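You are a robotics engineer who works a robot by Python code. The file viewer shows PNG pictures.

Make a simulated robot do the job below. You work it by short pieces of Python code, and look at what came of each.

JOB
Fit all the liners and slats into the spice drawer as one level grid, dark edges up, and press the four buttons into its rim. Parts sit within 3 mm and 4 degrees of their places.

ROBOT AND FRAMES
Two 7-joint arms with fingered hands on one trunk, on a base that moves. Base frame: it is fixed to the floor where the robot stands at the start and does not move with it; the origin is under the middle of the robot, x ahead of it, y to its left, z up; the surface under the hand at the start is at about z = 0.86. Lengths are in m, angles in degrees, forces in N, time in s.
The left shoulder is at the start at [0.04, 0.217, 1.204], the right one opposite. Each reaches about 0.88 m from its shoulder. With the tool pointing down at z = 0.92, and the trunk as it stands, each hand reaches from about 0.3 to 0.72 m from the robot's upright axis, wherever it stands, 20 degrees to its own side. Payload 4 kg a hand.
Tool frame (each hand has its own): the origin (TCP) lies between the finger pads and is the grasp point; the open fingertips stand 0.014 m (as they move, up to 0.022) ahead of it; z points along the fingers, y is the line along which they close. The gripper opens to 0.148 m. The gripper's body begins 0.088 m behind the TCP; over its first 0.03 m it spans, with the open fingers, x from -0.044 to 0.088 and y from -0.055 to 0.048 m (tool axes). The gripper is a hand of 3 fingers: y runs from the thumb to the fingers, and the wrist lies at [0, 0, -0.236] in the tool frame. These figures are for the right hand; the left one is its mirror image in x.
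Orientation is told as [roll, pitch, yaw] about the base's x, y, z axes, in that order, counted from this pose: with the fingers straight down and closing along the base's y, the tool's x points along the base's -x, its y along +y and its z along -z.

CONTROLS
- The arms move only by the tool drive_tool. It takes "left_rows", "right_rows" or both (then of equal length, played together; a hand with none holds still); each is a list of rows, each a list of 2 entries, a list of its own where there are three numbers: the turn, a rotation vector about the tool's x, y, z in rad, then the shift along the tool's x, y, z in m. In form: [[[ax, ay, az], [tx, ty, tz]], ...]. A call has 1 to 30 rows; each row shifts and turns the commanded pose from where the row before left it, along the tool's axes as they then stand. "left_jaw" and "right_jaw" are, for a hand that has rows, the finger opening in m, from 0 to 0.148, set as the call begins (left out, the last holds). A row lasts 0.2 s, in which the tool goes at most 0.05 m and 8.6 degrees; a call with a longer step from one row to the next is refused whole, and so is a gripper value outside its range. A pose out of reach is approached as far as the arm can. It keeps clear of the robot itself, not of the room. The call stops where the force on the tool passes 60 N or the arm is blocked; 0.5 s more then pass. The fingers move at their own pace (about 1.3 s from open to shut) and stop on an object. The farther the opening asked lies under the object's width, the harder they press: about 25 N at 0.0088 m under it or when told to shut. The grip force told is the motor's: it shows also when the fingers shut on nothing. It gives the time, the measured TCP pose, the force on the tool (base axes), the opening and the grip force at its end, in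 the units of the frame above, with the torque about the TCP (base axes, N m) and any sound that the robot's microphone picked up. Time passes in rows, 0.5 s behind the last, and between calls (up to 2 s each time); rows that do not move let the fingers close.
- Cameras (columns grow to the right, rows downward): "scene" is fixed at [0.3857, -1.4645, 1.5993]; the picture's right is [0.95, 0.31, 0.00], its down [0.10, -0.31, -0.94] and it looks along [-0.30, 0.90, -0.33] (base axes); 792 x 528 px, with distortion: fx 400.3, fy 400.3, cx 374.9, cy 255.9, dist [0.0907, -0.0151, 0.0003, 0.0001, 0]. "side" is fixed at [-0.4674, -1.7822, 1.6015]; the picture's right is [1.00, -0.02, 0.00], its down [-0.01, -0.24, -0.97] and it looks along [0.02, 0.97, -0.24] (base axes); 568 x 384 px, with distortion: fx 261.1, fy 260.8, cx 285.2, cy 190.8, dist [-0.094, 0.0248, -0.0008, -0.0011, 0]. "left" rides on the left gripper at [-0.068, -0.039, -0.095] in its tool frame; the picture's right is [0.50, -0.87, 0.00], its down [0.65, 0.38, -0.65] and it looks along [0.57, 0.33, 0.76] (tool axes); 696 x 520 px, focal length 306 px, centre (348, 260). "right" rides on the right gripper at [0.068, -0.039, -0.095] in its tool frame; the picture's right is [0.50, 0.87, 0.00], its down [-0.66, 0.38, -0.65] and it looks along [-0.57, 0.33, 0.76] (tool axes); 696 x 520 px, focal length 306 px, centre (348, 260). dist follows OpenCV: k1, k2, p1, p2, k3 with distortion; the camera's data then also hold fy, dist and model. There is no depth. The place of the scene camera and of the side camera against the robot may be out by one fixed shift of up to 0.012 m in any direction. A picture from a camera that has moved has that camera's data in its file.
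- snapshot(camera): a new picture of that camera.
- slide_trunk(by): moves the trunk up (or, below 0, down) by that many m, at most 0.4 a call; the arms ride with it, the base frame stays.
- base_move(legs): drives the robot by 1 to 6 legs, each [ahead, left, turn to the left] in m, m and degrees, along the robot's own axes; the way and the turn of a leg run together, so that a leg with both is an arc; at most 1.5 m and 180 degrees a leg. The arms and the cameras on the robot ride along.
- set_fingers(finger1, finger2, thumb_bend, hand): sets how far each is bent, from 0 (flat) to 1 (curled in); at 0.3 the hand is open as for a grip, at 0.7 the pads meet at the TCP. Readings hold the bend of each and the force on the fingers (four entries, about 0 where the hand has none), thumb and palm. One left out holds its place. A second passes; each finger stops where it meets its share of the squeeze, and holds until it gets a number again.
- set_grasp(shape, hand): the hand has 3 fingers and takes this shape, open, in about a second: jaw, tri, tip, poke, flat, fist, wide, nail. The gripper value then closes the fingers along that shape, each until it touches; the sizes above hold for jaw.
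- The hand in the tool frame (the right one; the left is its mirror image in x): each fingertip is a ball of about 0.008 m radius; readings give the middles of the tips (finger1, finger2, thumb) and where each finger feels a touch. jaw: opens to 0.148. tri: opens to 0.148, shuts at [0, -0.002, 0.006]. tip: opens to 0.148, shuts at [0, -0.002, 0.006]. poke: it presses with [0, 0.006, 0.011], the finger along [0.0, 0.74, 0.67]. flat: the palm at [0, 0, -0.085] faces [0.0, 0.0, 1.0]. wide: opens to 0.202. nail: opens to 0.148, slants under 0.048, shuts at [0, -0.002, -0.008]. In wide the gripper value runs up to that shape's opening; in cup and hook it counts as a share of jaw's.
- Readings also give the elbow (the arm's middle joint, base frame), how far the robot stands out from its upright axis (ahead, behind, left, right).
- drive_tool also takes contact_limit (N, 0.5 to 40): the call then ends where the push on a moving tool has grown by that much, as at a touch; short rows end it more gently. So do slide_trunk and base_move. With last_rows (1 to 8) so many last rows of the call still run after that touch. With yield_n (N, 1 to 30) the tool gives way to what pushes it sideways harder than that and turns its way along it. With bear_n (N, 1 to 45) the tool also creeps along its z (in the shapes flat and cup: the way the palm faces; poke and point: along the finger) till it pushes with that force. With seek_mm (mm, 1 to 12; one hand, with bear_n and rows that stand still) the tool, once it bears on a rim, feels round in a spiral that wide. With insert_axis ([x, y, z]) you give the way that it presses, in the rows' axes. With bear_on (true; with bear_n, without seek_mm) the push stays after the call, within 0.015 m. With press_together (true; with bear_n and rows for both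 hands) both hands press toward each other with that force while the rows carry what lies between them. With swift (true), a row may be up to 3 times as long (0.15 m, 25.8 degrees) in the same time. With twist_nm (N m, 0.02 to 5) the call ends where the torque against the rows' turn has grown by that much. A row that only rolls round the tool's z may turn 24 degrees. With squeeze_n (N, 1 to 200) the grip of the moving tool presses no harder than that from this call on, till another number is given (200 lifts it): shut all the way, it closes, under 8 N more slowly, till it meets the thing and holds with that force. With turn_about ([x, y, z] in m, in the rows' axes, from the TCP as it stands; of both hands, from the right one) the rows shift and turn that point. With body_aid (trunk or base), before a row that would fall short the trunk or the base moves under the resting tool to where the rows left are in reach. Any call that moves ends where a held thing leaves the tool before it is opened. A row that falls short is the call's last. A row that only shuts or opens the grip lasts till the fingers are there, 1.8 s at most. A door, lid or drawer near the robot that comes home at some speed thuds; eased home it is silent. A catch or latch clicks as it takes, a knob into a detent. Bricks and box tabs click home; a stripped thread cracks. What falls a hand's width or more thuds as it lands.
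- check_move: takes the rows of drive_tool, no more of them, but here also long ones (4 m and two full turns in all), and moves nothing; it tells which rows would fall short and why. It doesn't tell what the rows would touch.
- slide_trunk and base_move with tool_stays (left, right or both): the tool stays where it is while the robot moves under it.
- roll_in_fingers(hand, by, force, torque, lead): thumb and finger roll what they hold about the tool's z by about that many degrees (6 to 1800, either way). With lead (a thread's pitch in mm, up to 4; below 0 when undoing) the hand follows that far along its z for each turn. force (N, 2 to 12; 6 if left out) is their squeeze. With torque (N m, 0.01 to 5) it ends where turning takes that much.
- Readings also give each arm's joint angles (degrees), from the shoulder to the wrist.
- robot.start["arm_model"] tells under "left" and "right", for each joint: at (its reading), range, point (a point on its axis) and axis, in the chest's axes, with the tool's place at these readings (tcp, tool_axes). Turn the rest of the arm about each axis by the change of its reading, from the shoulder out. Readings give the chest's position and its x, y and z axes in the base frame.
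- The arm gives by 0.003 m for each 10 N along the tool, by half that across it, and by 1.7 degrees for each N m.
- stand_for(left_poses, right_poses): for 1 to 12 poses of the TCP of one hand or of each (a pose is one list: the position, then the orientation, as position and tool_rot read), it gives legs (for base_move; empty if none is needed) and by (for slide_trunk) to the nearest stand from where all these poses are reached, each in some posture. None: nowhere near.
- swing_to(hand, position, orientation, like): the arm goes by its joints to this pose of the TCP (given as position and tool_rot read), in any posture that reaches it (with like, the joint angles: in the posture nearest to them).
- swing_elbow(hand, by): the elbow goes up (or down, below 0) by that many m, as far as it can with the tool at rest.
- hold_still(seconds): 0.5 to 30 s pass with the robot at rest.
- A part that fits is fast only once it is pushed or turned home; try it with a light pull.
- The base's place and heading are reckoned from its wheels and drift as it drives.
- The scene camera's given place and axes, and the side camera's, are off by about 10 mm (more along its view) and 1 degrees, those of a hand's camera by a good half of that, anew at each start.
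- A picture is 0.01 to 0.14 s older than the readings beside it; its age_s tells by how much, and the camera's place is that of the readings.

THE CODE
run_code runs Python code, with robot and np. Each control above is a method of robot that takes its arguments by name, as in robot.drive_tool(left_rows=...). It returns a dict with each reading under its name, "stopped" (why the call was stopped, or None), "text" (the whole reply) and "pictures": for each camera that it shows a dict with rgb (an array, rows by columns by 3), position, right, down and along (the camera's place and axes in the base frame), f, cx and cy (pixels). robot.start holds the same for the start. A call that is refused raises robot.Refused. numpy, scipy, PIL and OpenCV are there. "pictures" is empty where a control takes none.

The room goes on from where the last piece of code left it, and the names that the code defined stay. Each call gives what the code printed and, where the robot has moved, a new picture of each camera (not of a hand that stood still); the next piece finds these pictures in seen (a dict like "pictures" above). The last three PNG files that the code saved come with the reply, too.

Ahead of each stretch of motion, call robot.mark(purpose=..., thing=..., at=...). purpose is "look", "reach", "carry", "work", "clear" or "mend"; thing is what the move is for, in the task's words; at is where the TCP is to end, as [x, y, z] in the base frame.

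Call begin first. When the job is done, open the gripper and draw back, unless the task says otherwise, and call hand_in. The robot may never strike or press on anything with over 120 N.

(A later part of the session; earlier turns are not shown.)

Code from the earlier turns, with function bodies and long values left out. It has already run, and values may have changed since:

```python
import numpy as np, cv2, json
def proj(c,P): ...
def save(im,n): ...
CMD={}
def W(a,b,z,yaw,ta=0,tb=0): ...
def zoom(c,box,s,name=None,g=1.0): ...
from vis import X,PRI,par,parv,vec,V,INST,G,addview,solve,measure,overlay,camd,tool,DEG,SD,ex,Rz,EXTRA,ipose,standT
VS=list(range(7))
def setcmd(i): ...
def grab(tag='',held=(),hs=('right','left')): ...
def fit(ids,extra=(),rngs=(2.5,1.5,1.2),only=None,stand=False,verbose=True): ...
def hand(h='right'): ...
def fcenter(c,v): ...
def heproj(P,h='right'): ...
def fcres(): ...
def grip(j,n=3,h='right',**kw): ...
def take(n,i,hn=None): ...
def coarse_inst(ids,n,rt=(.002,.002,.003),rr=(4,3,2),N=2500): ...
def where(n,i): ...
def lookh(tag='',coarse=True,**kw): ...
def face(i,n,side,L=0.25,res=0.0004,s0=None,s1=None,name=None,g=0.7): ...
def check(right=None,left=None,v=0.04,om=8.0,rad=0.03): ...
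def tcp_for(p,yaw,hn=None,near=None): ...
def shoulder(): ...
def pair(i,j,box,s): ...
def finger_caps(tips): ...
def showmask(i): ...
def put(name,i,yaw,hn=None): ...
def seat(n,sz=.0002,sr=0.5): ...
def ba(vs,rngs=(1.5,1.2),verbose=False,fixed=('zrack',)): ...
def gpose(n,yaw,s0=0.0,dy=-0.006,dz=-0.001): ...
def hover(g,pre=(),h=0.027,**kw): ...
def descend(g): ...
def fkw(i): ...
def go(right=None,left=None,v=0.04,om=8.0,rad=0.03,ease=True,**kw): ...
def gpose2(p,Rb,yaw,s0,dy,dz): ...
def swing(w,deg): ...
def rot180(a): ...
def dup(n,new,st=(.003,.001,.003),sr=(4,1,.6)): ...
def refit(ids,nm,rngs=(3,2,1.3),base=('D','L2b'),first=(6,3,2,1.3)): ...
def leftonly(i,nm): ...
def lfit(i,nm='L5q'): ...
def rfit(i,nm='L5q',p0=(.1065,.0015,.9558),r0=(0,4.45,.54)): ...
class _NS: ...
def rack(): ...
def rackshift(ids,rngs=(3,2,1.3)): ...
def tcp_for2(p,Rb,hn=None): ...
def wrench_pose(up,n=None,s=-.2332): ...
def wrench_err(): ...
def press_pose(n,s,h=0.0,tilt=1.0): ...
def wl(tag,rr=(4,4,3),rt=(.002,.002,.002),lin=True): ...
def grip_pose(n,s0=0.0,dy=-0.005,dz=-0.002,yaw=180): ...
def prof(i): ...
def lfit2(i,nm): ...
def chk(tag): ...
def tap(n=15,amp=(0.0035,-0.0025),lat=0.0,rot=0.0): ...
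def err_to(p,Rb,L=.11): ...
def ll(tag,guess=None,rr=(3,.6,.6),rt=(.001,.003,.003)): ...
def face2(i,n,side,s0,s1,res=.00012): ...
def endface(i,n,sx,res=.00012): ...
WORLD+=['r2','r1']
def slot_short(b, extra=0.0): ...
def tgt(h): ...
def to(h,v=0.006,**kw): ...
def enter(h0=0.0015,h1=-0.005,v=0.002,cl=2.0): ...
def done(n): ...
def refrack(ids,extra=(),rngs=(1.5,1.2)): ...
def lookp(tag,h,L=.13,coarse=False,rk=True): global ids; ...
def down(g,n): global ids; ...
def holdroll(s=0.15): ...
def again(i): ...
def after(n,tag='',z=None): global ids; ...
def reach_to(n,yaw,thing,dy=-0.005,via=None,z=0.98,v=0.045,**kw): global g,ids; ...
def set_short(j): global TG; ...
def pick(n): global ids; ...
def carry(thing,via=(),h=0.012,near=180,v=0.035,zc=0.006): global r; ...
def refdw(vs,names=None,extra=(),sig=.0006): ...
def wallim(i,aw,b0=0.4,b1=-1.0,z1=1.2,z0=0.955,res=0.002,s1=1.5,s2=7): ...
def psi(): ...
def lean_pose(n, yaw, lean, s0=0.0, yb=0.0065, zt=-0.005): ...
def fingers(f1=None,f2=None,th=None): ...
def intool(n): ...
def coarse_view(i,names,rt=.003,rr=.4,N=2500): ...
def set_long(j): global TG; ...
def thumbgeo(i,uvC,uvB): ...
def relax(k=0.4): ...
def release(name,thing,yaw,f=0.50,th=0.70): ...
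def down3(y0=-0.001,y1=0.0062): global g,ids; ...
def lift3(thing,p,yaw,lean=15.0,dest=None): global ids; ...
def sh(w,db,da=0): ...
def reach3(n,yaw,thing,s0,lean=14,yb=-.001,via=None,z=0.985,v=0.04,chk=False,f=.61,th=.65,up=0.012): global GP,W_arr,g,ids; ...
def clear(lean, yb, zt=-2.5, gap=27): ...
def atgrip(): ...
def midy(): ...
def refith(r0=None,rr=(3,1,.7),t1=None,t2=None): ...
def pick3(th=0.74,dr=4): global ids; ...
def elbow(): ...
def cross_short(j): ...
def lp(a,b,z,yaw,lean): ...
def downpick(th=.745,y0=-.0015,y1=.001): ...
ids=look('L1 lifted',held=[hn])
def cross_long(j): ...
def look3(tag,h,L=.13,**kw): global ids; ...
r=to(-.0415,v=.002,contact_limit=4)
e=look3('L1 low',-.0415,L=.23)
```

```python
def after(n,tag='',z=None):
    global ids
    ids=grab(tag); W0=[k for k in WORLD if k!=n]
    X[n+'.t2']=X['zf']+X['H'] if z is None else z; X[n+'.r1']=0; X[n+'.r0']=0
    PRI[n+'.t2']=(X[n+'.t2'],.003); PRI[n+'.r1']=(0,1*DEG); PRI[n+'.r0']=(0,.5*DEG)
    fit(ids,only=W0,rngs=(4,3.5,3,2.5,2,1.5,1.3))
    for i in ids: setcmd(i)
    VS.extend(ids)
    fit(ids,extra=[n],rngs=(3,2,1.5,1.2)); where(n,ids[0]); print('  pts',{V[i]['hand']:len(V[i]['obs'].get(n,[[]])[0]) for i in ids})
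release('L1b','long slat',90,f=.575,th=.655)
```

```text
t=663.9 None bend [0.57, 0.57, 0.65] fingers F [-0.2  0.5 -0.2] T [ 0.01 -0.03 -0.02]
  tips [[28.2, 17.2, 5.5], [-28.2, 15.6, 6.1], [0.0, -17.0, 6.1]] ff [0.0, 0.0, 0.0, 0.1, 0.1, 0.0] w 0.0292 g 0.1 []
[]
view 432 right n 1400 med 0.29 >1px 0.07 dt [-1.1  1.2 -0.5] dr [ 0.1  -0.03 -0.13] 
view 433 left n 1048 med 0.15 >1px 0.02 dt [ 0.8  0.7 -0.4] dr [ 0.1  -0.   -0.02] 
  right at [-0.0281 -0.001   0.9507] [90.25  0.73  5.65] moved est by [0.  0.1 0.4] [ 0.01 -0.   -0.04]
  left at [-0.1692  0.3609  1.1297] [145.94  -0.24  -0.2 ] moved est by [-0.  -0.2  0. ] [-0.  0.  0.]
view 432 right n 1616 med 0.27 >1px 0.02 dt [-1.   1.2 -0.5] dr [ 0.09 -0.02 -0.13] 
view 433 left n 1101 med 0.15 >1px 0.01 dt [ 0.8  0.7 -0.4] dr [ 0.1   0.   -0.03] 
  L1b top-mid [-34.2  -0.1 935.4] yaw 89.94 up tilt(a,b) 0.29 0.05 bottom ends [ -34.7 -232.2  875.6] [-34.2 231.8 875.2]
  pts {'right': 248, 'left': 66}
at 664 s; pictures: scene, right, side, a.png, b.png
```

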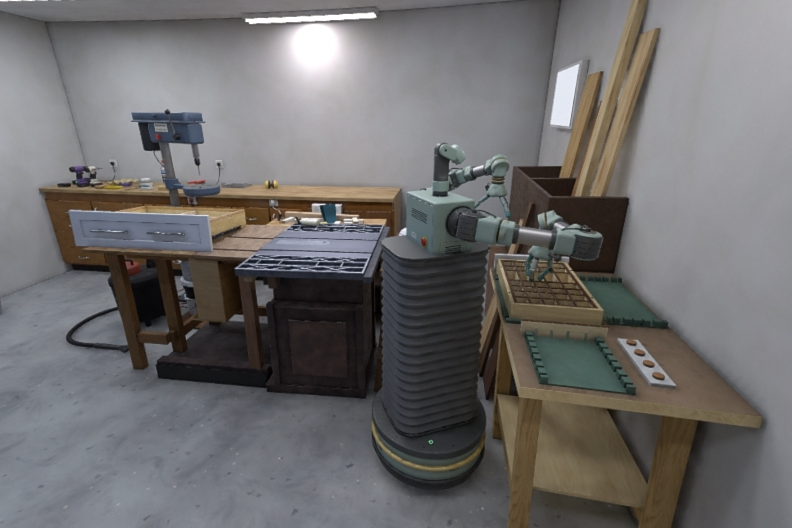

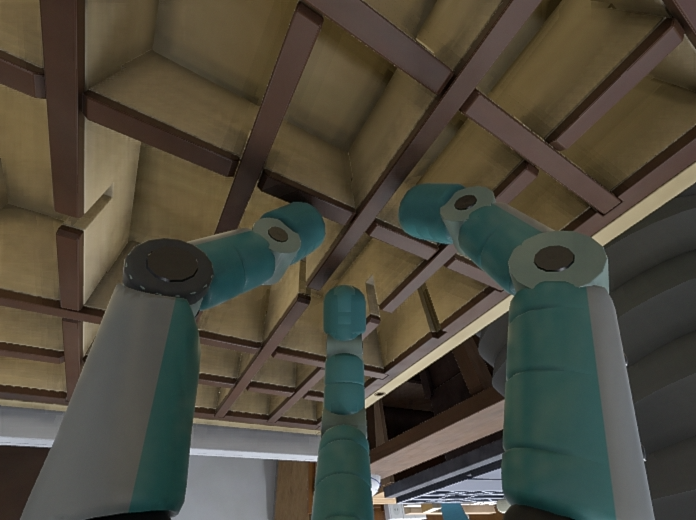

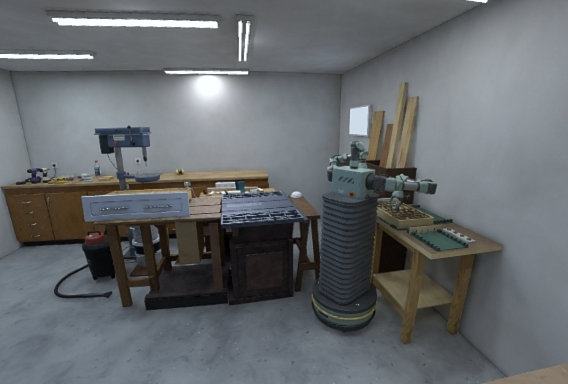

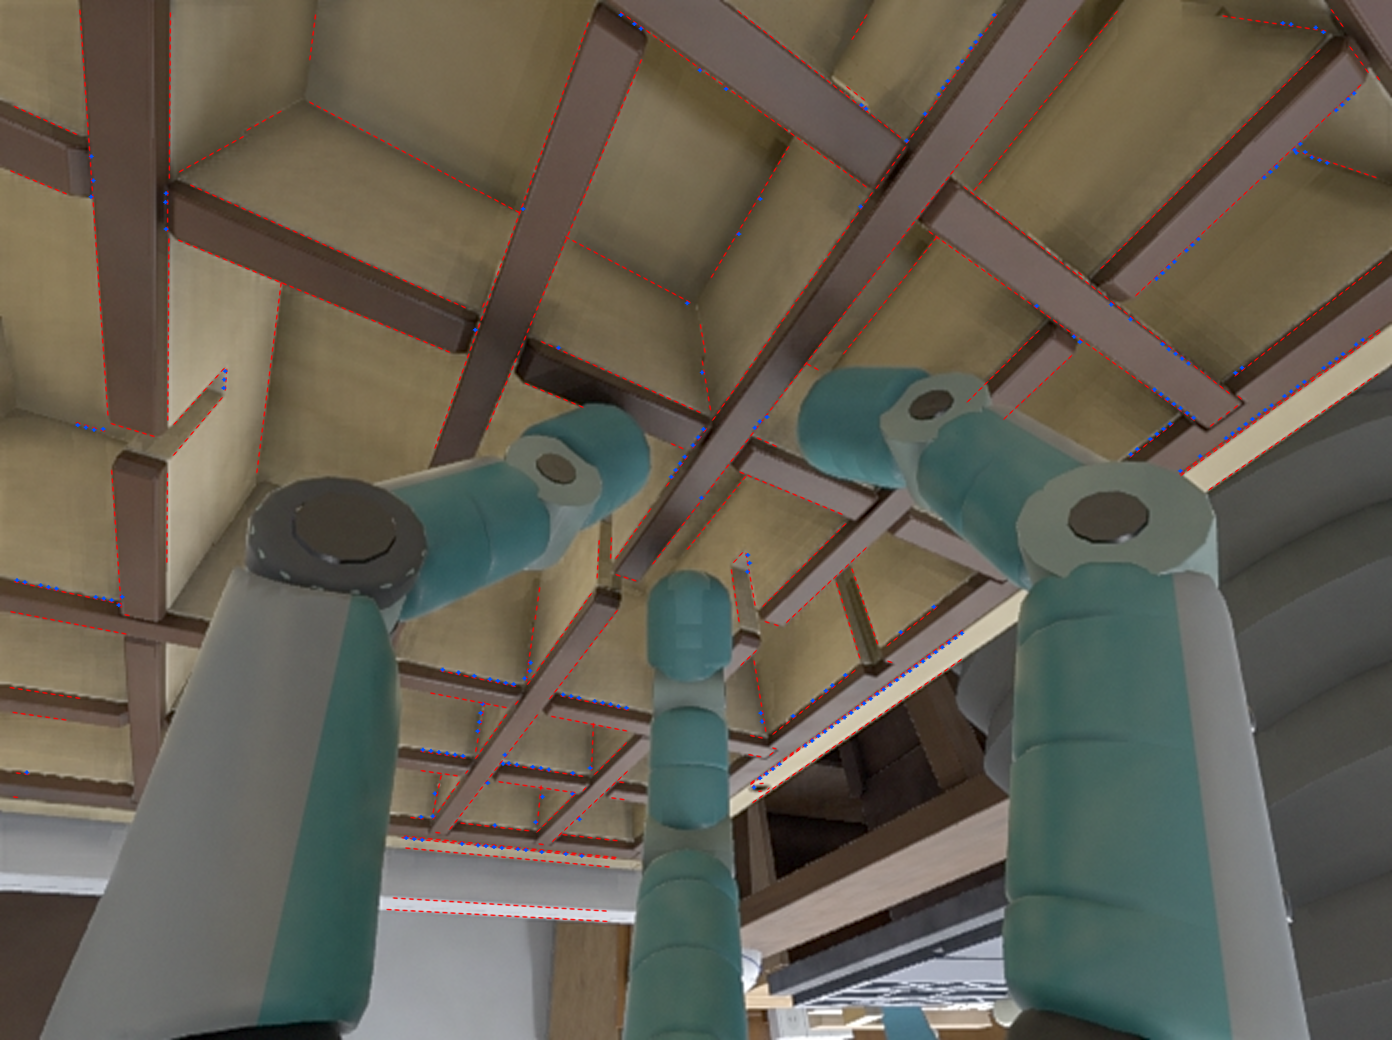

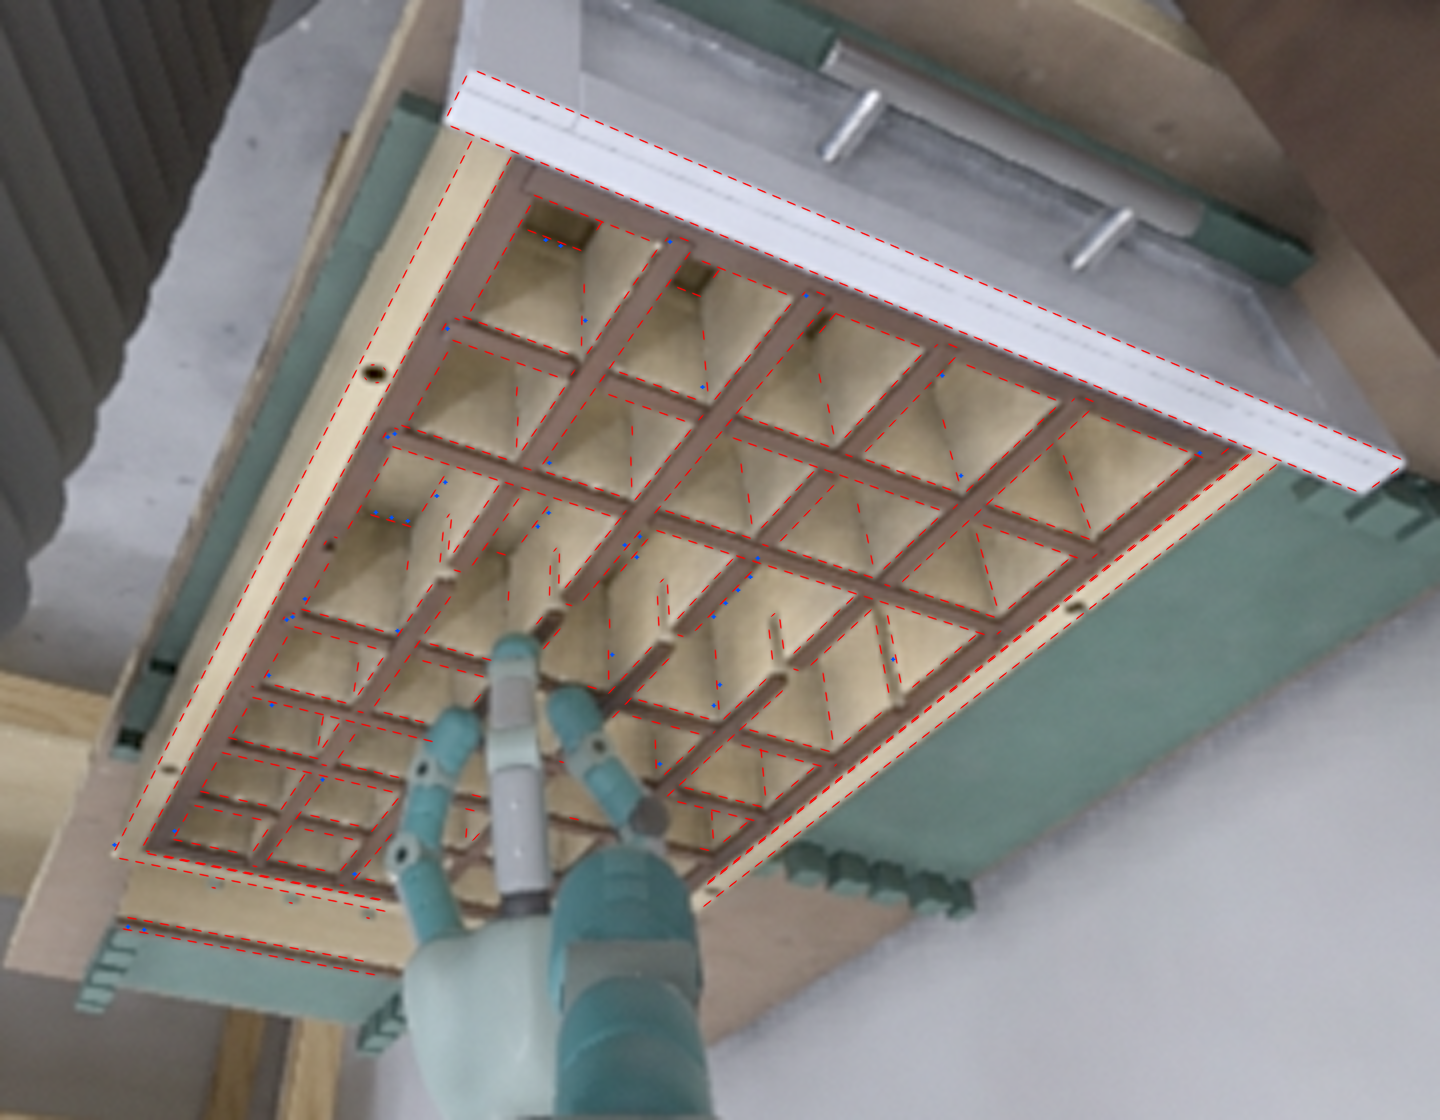

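```python
done('L1b')
BT=np.array([[.197,b,.884] for b in (-.36,-.42,-.48,-.54)])
cand=[]
for i in V:
    try: c=camd(i)
    except Exception as e_: continue
    d=(BT-c['position'])@c['along']
    if d.min()<=0.02: continue
    uv=np.array([proj(c,x) for x in BT])
    ins=(uv[:,0]>10)&(uv[:,0]<686)&(uv[:,1]>10)&(uv[:,1]<510)
    if ins.sum()>=1: cand.append((np.linalg.norm(BT[ins]-c['position'],axis=1).min(),i,int(ins.sum()),uv[ins].mean(0).round()))
cand.sort(key=lambda x:x[0]); print([(round(a,3),b,c,d.tolist()) for a,b,c,d in cand[:30]])
tiles=[]
for a,i,n,uv in cand[:12]:
    c=camd(i); x0=int(np.clip(uv[0]-90,0,516)); y0=int(np.clip(uv[1]-70,0,380)); im=zoom(c,(x0,y0,x0+180,y0+140),2.2).copy(); cv2.putText(im,str(i),(5,20),0,.7,(255,0,0),2); tiles.append(im)
save(np.vstack([np.hstack(tiles[k:k+4]) for k in (0,4,8)]),'a.png')
```

```text
view 432 right n 1622 med 0.28 >1px 0.02 dt [-1.   1.2 -0.5] dr [ 0.09 -0.02 -0.13] 
view 433 left n 1102 med 0.15 >1px 0.01 dt [ 0.9  0.7 -0.4] dr [ 0.11  0.01 -0.03] 
  L1b top-mid [-34.2  -0.1 935.4] yaw 89.94 up tilt(a,b) 0.32 0.01 bottom ends [ -34.7 -232.1  875.5] [-34.2 231.9 875.4]
[(np.float64(0.272), 112, 3, [628.0, 130.0]), (np.float64(0.273), 154, 3, [635.0, 128.0]), (np.float64(0.273), 148, 3, [624.0, 136.0]), (np.float64(0.273), 152, 3, [628.0, 135.0]), (np.float64(0.274), 146, 3, [621.0, 135.0]), (np.float64(0.274), 150, 3, [624.0, 135.0]), (np.float64(0.274), 138, 3, [624.0, 135.0]), (np.float64(0.274), 140, 3, [624.0, 135.0]), (np.float64(0.274), 144, 3, [624.0, 134.0]), (np.float64(0.274), 136, 3, [623.0, 135.0]), (np.float64(0.274), 142, 3, [624.0, 135.0]), (np.float64(0.275), 134, 3, [623.0, 135.0]), (np.float64(0.275), 156, 3, [621.0, 136.0]), (np.float64(0.279), 130, 4, [618.0, 160.0]), (np.float64(0.28), 128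, 4, [616.0, 159.0]), (np.float64(0.289), 132, 4, [620.0, 137.0]), (np.float64(0.3), 202, 4, [149.0, 350.0]), (np.float64(0.3), 198, 4, [149.0, 347.0]), (np.float64(0.3), 170, 4, [330.0, 436.0]), (np.float64(0.301), 200, 4, [149.0, 348.0]), (np.float64(0.301), 126, 4, [607.0, 144.0]), (np.float64(0.301), 110, 4, [621.0, 137.0]), (np.float64(0.304), 108, 3, [605.0, 118.0]), (np.float64(0.304), 50, 4, [298.0, 401.0]), (np.float64(0.308), 92, 4, [292.0, 388.0]), (np.float64(0.308), 64, 4, [296.0, 393.0]), (np.float64(0.309), 94, 4, [282.0, 381.0]), (np.float64(0.309), 102, 4, [287.0, 386.0]), (np.float64(0.311), 98, 4, [279.0, 378.0]), (np.float64(0.311), 100, 4, [278.0, 377.0])]
at 664 s; pictures: a.png
```

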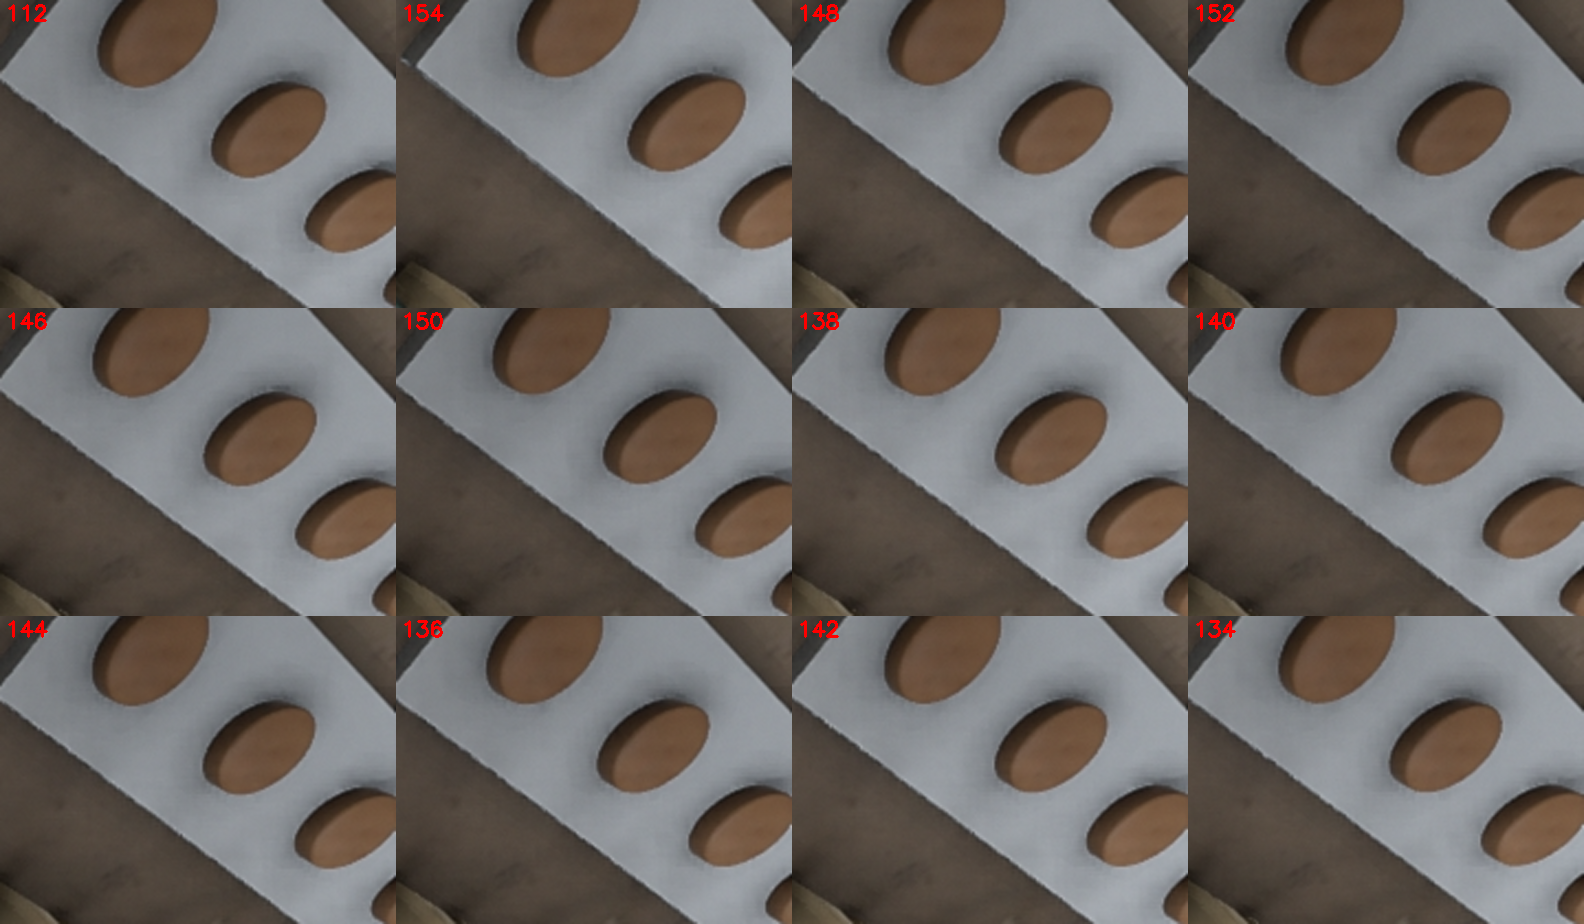

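```python
tiles=[]
for i in (128,202,170,50,352,356):
    c=camd(i); uv=np.array([proj(c,x) for x in BT]); m_=uv.mean(0); hw=max(np.ptp(uv[:,0]),np.ptp(uv[:,1]))/2+35; hw=int(hw)
    x0=int(np.clip(m_[0]-hw,0,696-2*hw)); y0=int(np.clip(m_[1]-hw,0,520-2*hw)); im=cv2.resize(zoom(c,(x0,y0,x0+2*hw,y0+2*hw),4,g=.8),(520,520)).copy(); cv2.putText(im,str(i),(5,20),0,.7,(255,0,0),2); tiles.append(im); print(i,c['position'])
save(np.vstack([np.hstack(tiles[k:k+3]) for k in (0,3)]),'a.png')
s=seen['scene']; zoom(s,(600,325,700,400),12,'b.png')
```

```text
128 [ 0.155  -0.1875  1.1   ]
202 [-0.0686 -0.424   1.0227]
170 [ 0.0559 -0.1244  1.0059]
50 [ 0.0751 -0.127   1.0367]
352 [0.0185 0.0712 1.0956]
356 [0.0201 0.0723 1.0781]
at 664 s; pictures: a.png, b.png
```

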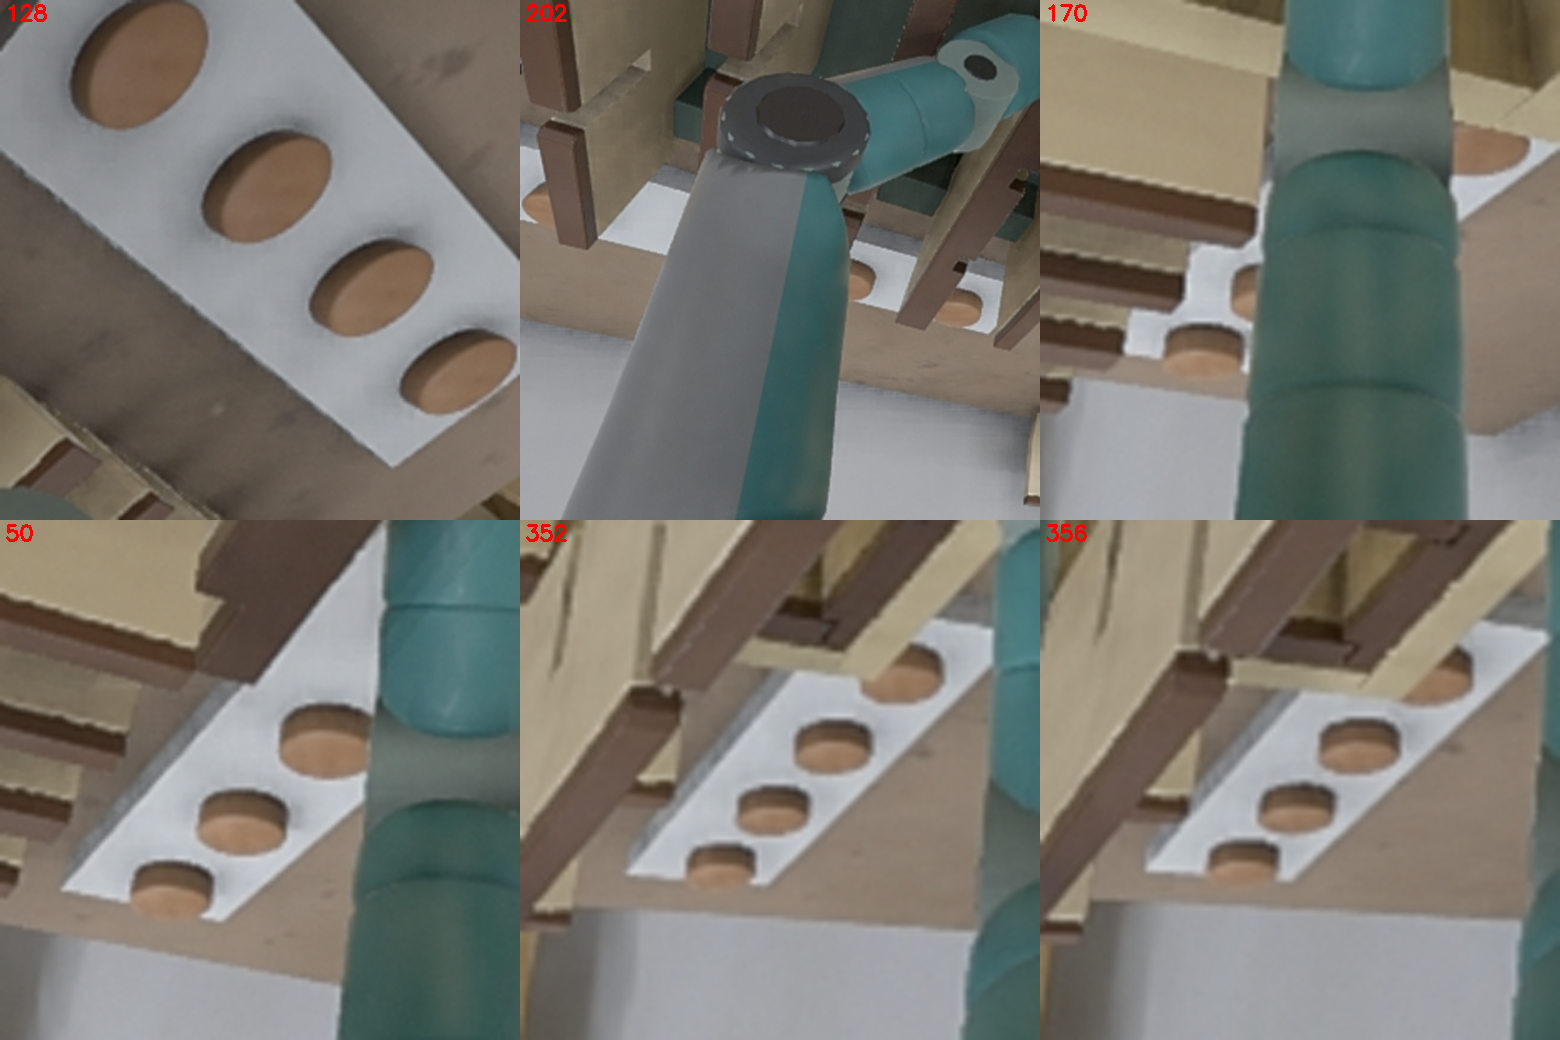

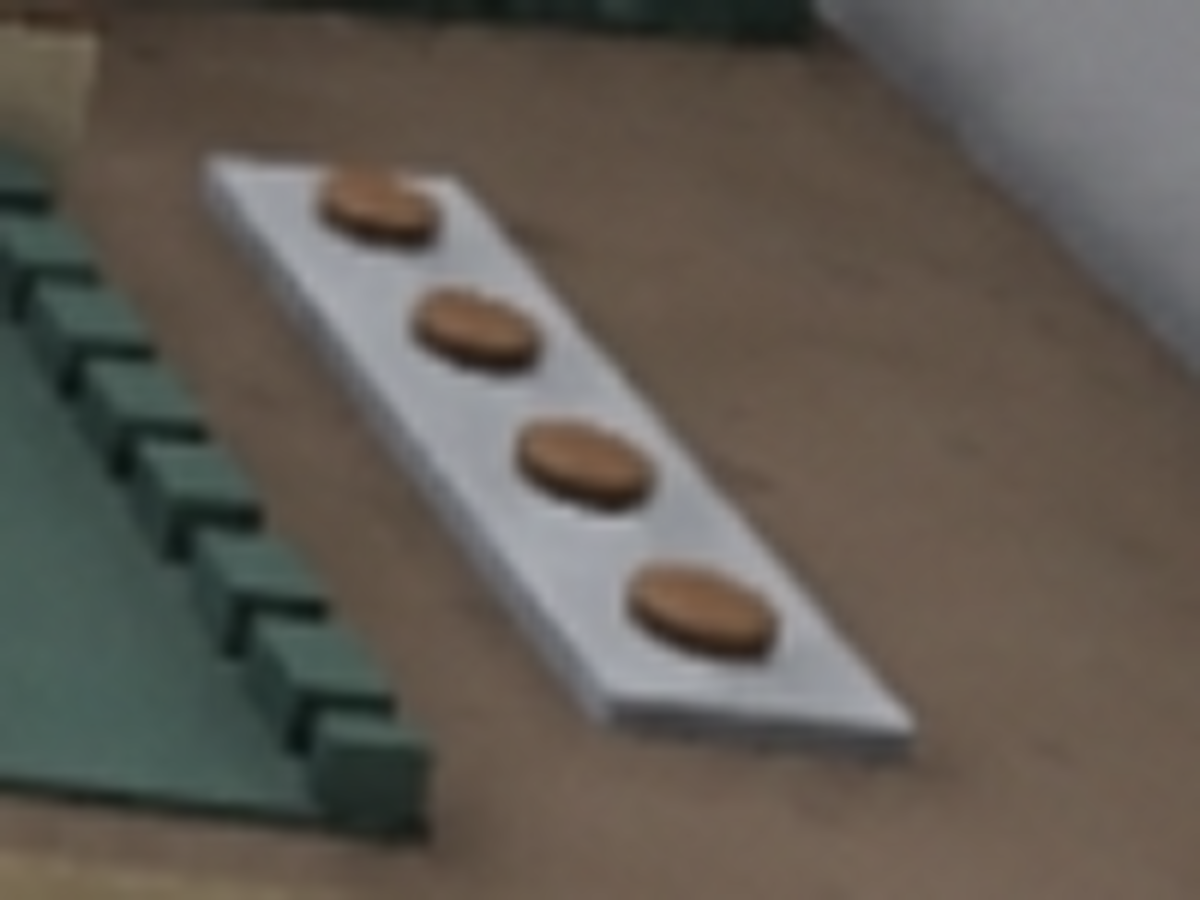

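```python
g=lean_pose('r8',0,4,s0=0,yb=0,zt=-.0025); u=CMD['right'].copy(); u[2]=.98; a=g.copy(); a[2]=.975
r=check(right=[u,W(-.005,-.17,.98,45,0,0),a,g,lp(0,-.36,1.012,0,9),lp(0,.041,1.006,0,9),lp(0,.041,.95,0,9)],v=.06,rad=.002)
r=check(right=[u,W(-.005,-.17,.98,45,0,0),a,g,lp(0,-.36,1.012,0,2),lp(0,.041,1.006,0,1),lp(0,.041,.95,0,1)],v=.06,rad=.002)
```

```text
every row is in reach
every row is in reach
at 664 s; pictures: scene, side
```

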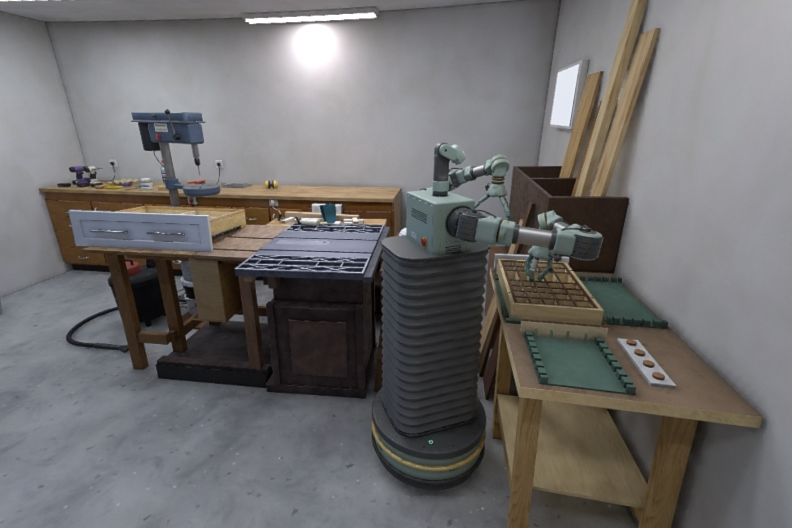

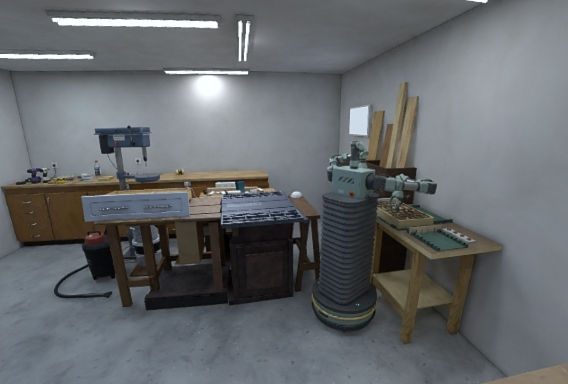

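```python
ok=reach3('r8',0,'short slat',0.0,lean=4,z=.98,v=.04,f=.61,th=.65,via=[W(-.005,-.17,.98,45,0,0)])
if ok: save(overlay(ids[0]),'a.png'); zoom(V[ids[0]],(30,270,330,420),4.5,'b.png',g=.8)
```

```text
every row is in reach
t=668.2 right cmd [ 0.0006 -0.354   0.9536] [0. 4. 0.] err [ 0.1 -1.7  2.1 -0.3 -0.2  0.2] F [-0.4 -0.2  0.7] T [-0.01  0.03 -0.01] w 0.0289 g 0.1 q [  82  108  -87  126 -118   99  108]
   ['stops so far: 1, the hardest at 65 N']
t=669.2 None bend [0.61, 0.61, 0.65] fingers F [-0.3 -0.2  0.5] T [-0.04  0.01  0.01]
  tips [[20.2, 11.5, 6.3], [-20.8, 12.1, 5.7], [0.0, -17.0, 6.1]] ff [0.0, 0.2, 0.0, 0.0, 0.0, 0.0] w 0.0217 g 0.2 []
view 434 right n 680 med 0.23 >1px 0.02 dt [-0.2  1.3  0.3] dr [0.19 0.05 0.07] 
view 435 left n 1272 med 0.15 >1px 0.02 dt [ 1.1 -0.  -0.4] dr [ 0.12  0.02 -0.01] 
  right at [ 0.0005 -0.3561  0.9549] [-0.18  4.09  0.26] moved est by [-0.  -2.1  1.3] [-0.18  0.09  0.26]
  left at [-0.1689  0.3597  1.13  ] [145.94  -0.18  -0.19] moved est by [ 0.3 -1.2  0.3] [0.01 0.06 0.02]
view 434 right n 680 med 0.25 >1px 0.01 dt [-0.2  1.4  0.4] dr [0.17 0.06 0.06] 
view 435 left n 1252 med 0.15 >1px 0.01 dt [ 1.1 -0.  -0.4] dr [ 0.12  0.02 -0.01] 
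  right at [ 0.0005 -0.3559  0.955 ] [-0.19  4.07  0.27] moved est by [-0.   0.1  0.1] [-0.01 -0.02  0.01]
  r8 top-mid [   1.1 -355.   929.1] yaw -179.95 up tilt(a,b) -0.03 -0.13 bottom ends [-130.8 -354.9  869. ] [ 133.2 -354.7  869.2]
board in tool [-0.8 -0.9 25.9] tips in board frame [[20.8, -11.1, 20.5], [-20.2, -11.4, 21.0], [0.7, 17.5, 18.7]]
at 669 s; pictures: scene, right, side, a.png, b.png
```

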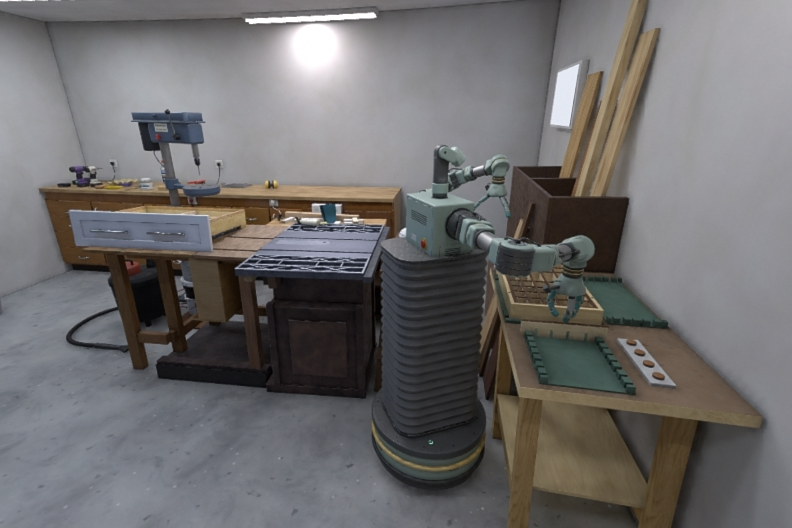

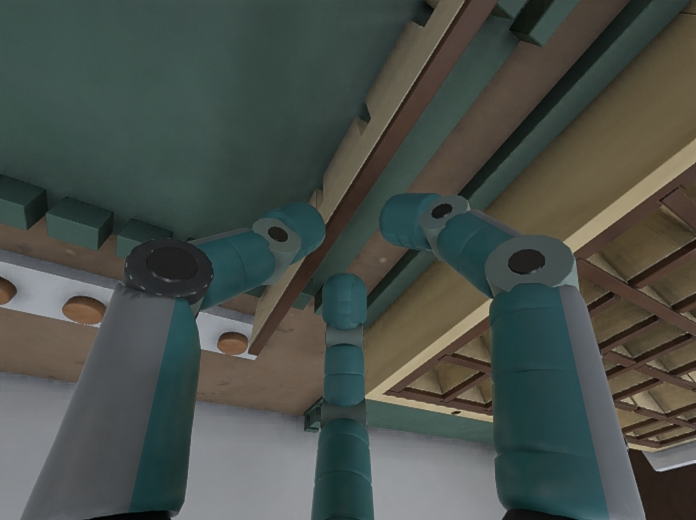

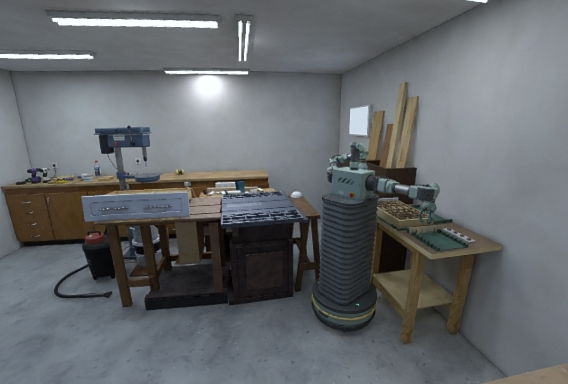

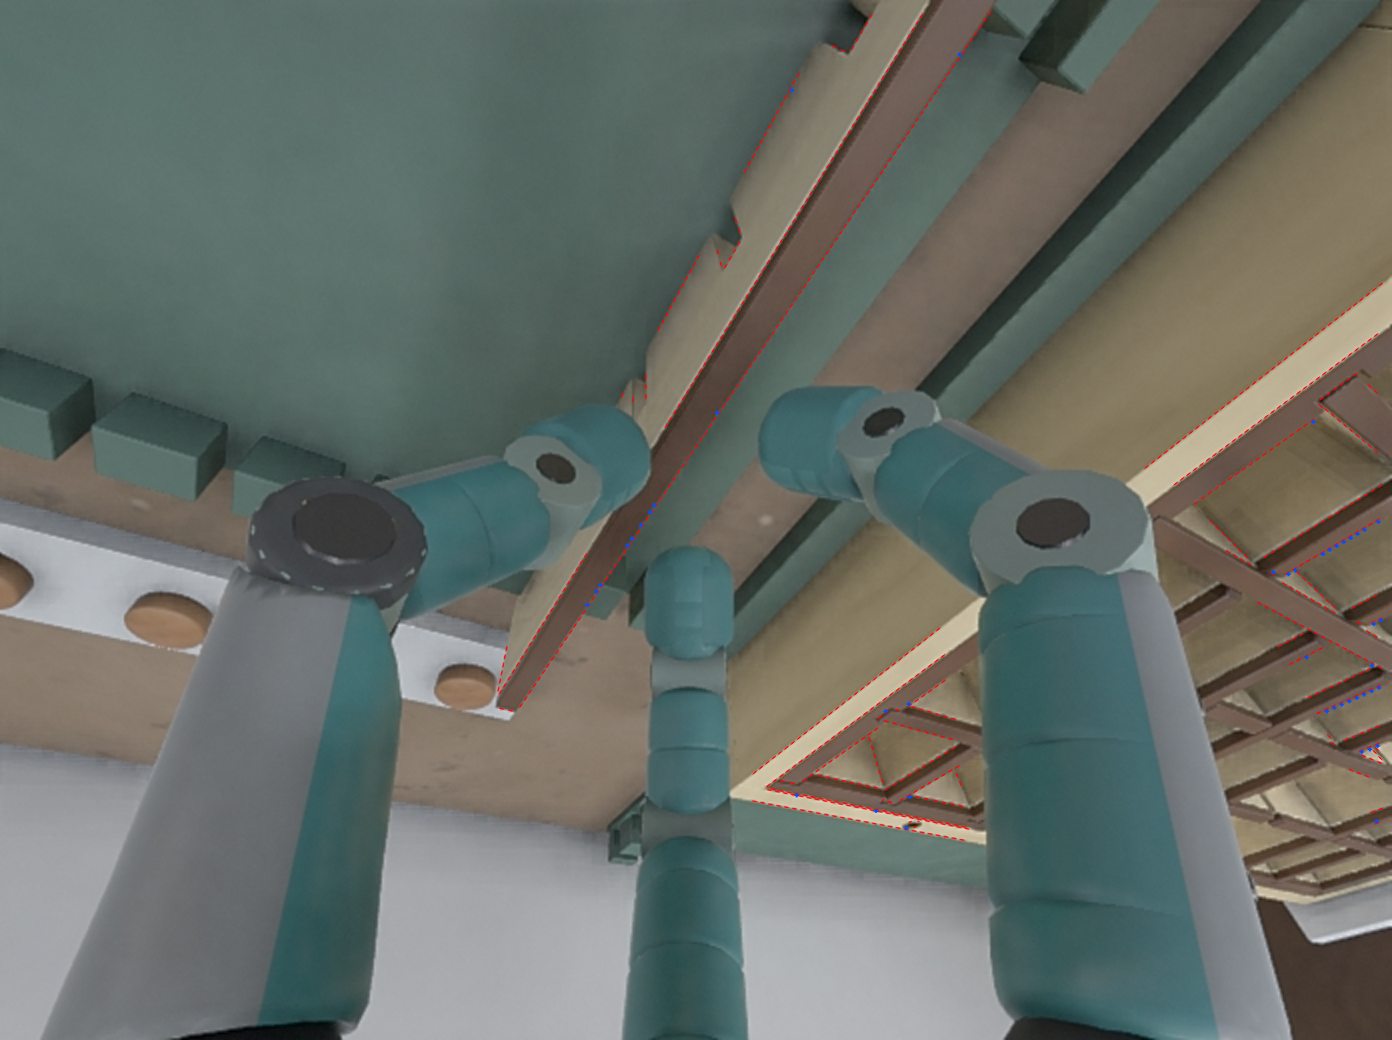

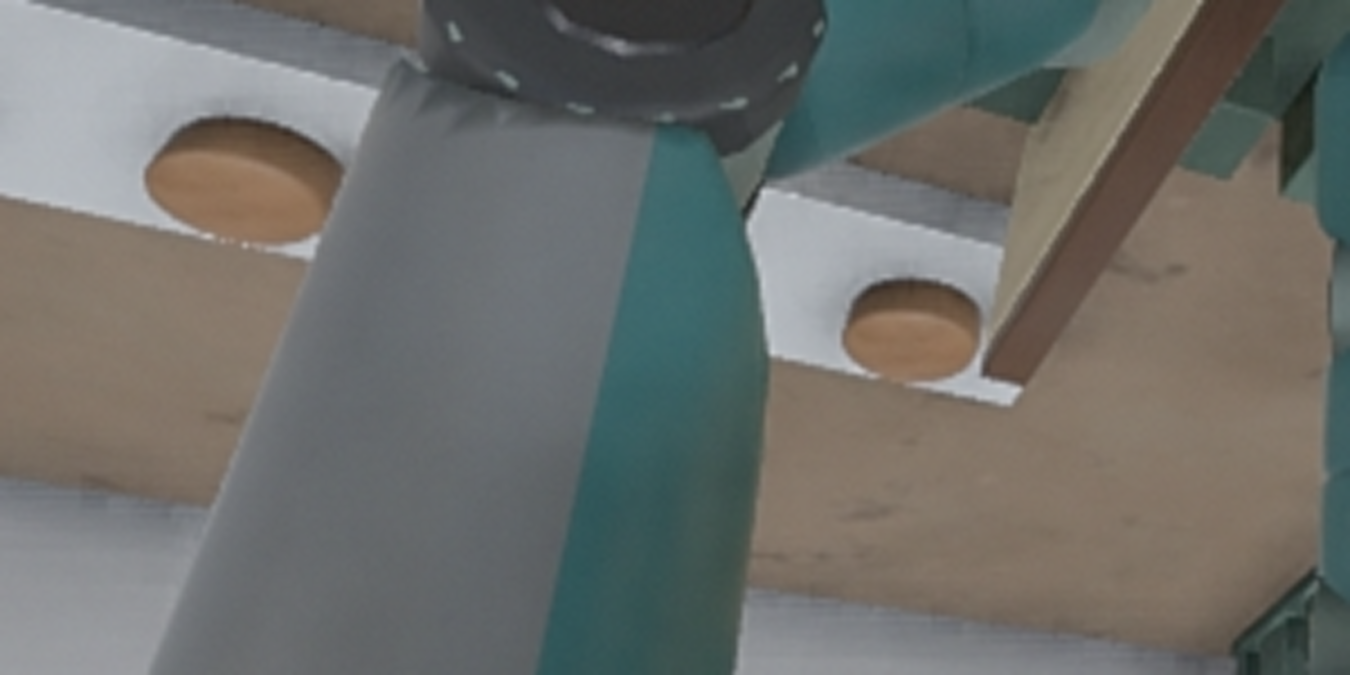

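```python
ok=downpick(.745)
save(overlay(ids[0]),'a.png')
```

```text
t=671.1 right cmd [ 0.0011 -0.3558  0.9265] [0. 4. 0.] err [ 0.3  0.4  1.  -0.2 -0.2  0.2] F [0.6 0.2 0.3] T [ 0.01 -0.01 -0.03] w 0.0217 g 0.2 q [  81  107  -92  126 -119   92  111]
   ['stops so far: 1, the hardest at 65 N']
view 436 right n 325 med 0.28 >1px 0.02 dt [-0.6  0.1  0.2] dr [ 0.12 -0.05  0.1 ] 
view 437 left n 1211 med 0.15 >1px 0.02 dt [ 1.1 -0.  -0.5] dr [ 0.11  0.02 -0.01] 
  right at [ 0.0002 -0.3548  0.9274] [-0.22  4.03  0.21] moved est by [-0.9  1.   0.9] [-0.22  0.03  0.21]
  left at [-0.1689  0.3597  1.13  ] [145.95  -0.18  -0.19] moved est by [ 0.  0. -0.] [ 0.   -0.01 -0.  ]
  coarse r8 [-0.2 -0.  -0. ] [-0.45 -0.   -0.07] score 0.64
view 436 right n 608 med 0.18 >1px 0.02 dt [-0.6 -0.1  0.3] dr [ 0.14 -0.03  0.13] 
view 437 left n 1253 med 0.15 >1px 0.02 dt [ 1.1 -0.  -0.5] dr [ 0.11  0.02 -0.01] 
  right at [ 0.0002 -0.355   0.9275] [-0.2   4.04  0.24] moved est by [ 0.  -0.2  0.1] [0.02 0.01 0.03]
  r8 top-mid [   1.2 -355.   929. ] yaw -179.98 up tilt(a,b) -0.06 -0.21 bottom ends [-130.8 -354.8  868.8] [ 133.2 -354.7  869.1]
board in tool [-1.   0.1 -1.5] tips in board frame [[21.1, -12.0, -6.9], [-19.9, -12.4, -6.5], [1.1, 16.6, -8.7]]
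  tips [[20.2, 11.5, 6.3], [-20.8, 12.1, 5.7], [0.0, -17.0, 6.1]] ff [0.0, 0.0, 0.0, 0.0, 0.0, 0.0] w 0.0217 g 0.2 []
t=672.4 None bend [0.6, 0.6, 0.7] fingers F [-0.8 -2.3 -0.7] T [-0.07  0.02 -0.01]
  tips [[21.8, 14.0, 5.5], [-22.5, 14.4, 5.4], [0.4, -3.8, 5.0]] ff [8.2, 8.7, 0.0, 0.1, 19.4, 0.0] w 0.0134 g 18.2 [('right_touch', [[0.0217, 0.0085, 0.0054], [-0.0218, 0.0094, 0.0054], [0.0005, 0.0015, 0.0063]])]
view 438 right n 293 med 0.36 >1px 0.06 dt [-0.   1.9 -1.5] dr [0.17 0.04 0.12] 
view 439 left n 1208 med 0.15 >1px 0.02 dt [ 1.2 -0.1 -0.5] dr [ 0.11  0.02 -0.02] 
  right at [ 0.002  -0.3552  0.927 ] [0.18 4.04 0.1 ] moved est by [ 1.8 -0.2 -0.5] [ 0.37 -0.   -0.14]
  left at [-0.1688  0.3599  1.1298] [145.95  -0.2   -0.19] moved est by [ 0.1  0.1 -0.1] [ 0.   -0.01 -0.  ]
roll guess 5.314556732467652
  coarse s8h438 [0.2 0.4 0.4] [-0.34 -0.3  -0.3 ] score 0.72
view 438 right n 584 med 0.19 >1px 0.01 dt [-1.7  0.9 -0.8] dr [0.14 0.01 0.12] 
view 439 left n 1235 med 0.15 >1px 0.01 dt [ 1.2 -0.1 -0.5] dr [ 0.12  0.02 -0.01] 
  right at [ 0.0003 -0.3563  0.9276] [0.18 4.01 0.06] moved est by [-1.7 -1.1  0.6] [-0.   -0.03 -0.03]
s8h438.t0=-0.83(0.07)  s8h438.t1=5.07(0.07)  s8h438.t2=-1.33(0.15)  s8h438.r0=5.24(0.08)  s8h438.r1=-0.26(0.07)  s8h438.r2=-0.31(0.04)
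  s8h438 top-mid [   1.2 -351.3  929.3] yaw -179.93 up tilt(a,b) -0.02 5.06 bottom ends [-130.8 -356.7  869.5] [ 133.2 -356.4  869.6]
board in tool [-0.8  5.1 -1.3] tips in board frame [[22.7, -9.9, -5.3], [-21.6, -10.3, -5.2], [1.2, 7.8, -7.7]]
  pts {'right': 270, 'left': 40}
at 672 s; pictures: scene, right, side, a.png
```

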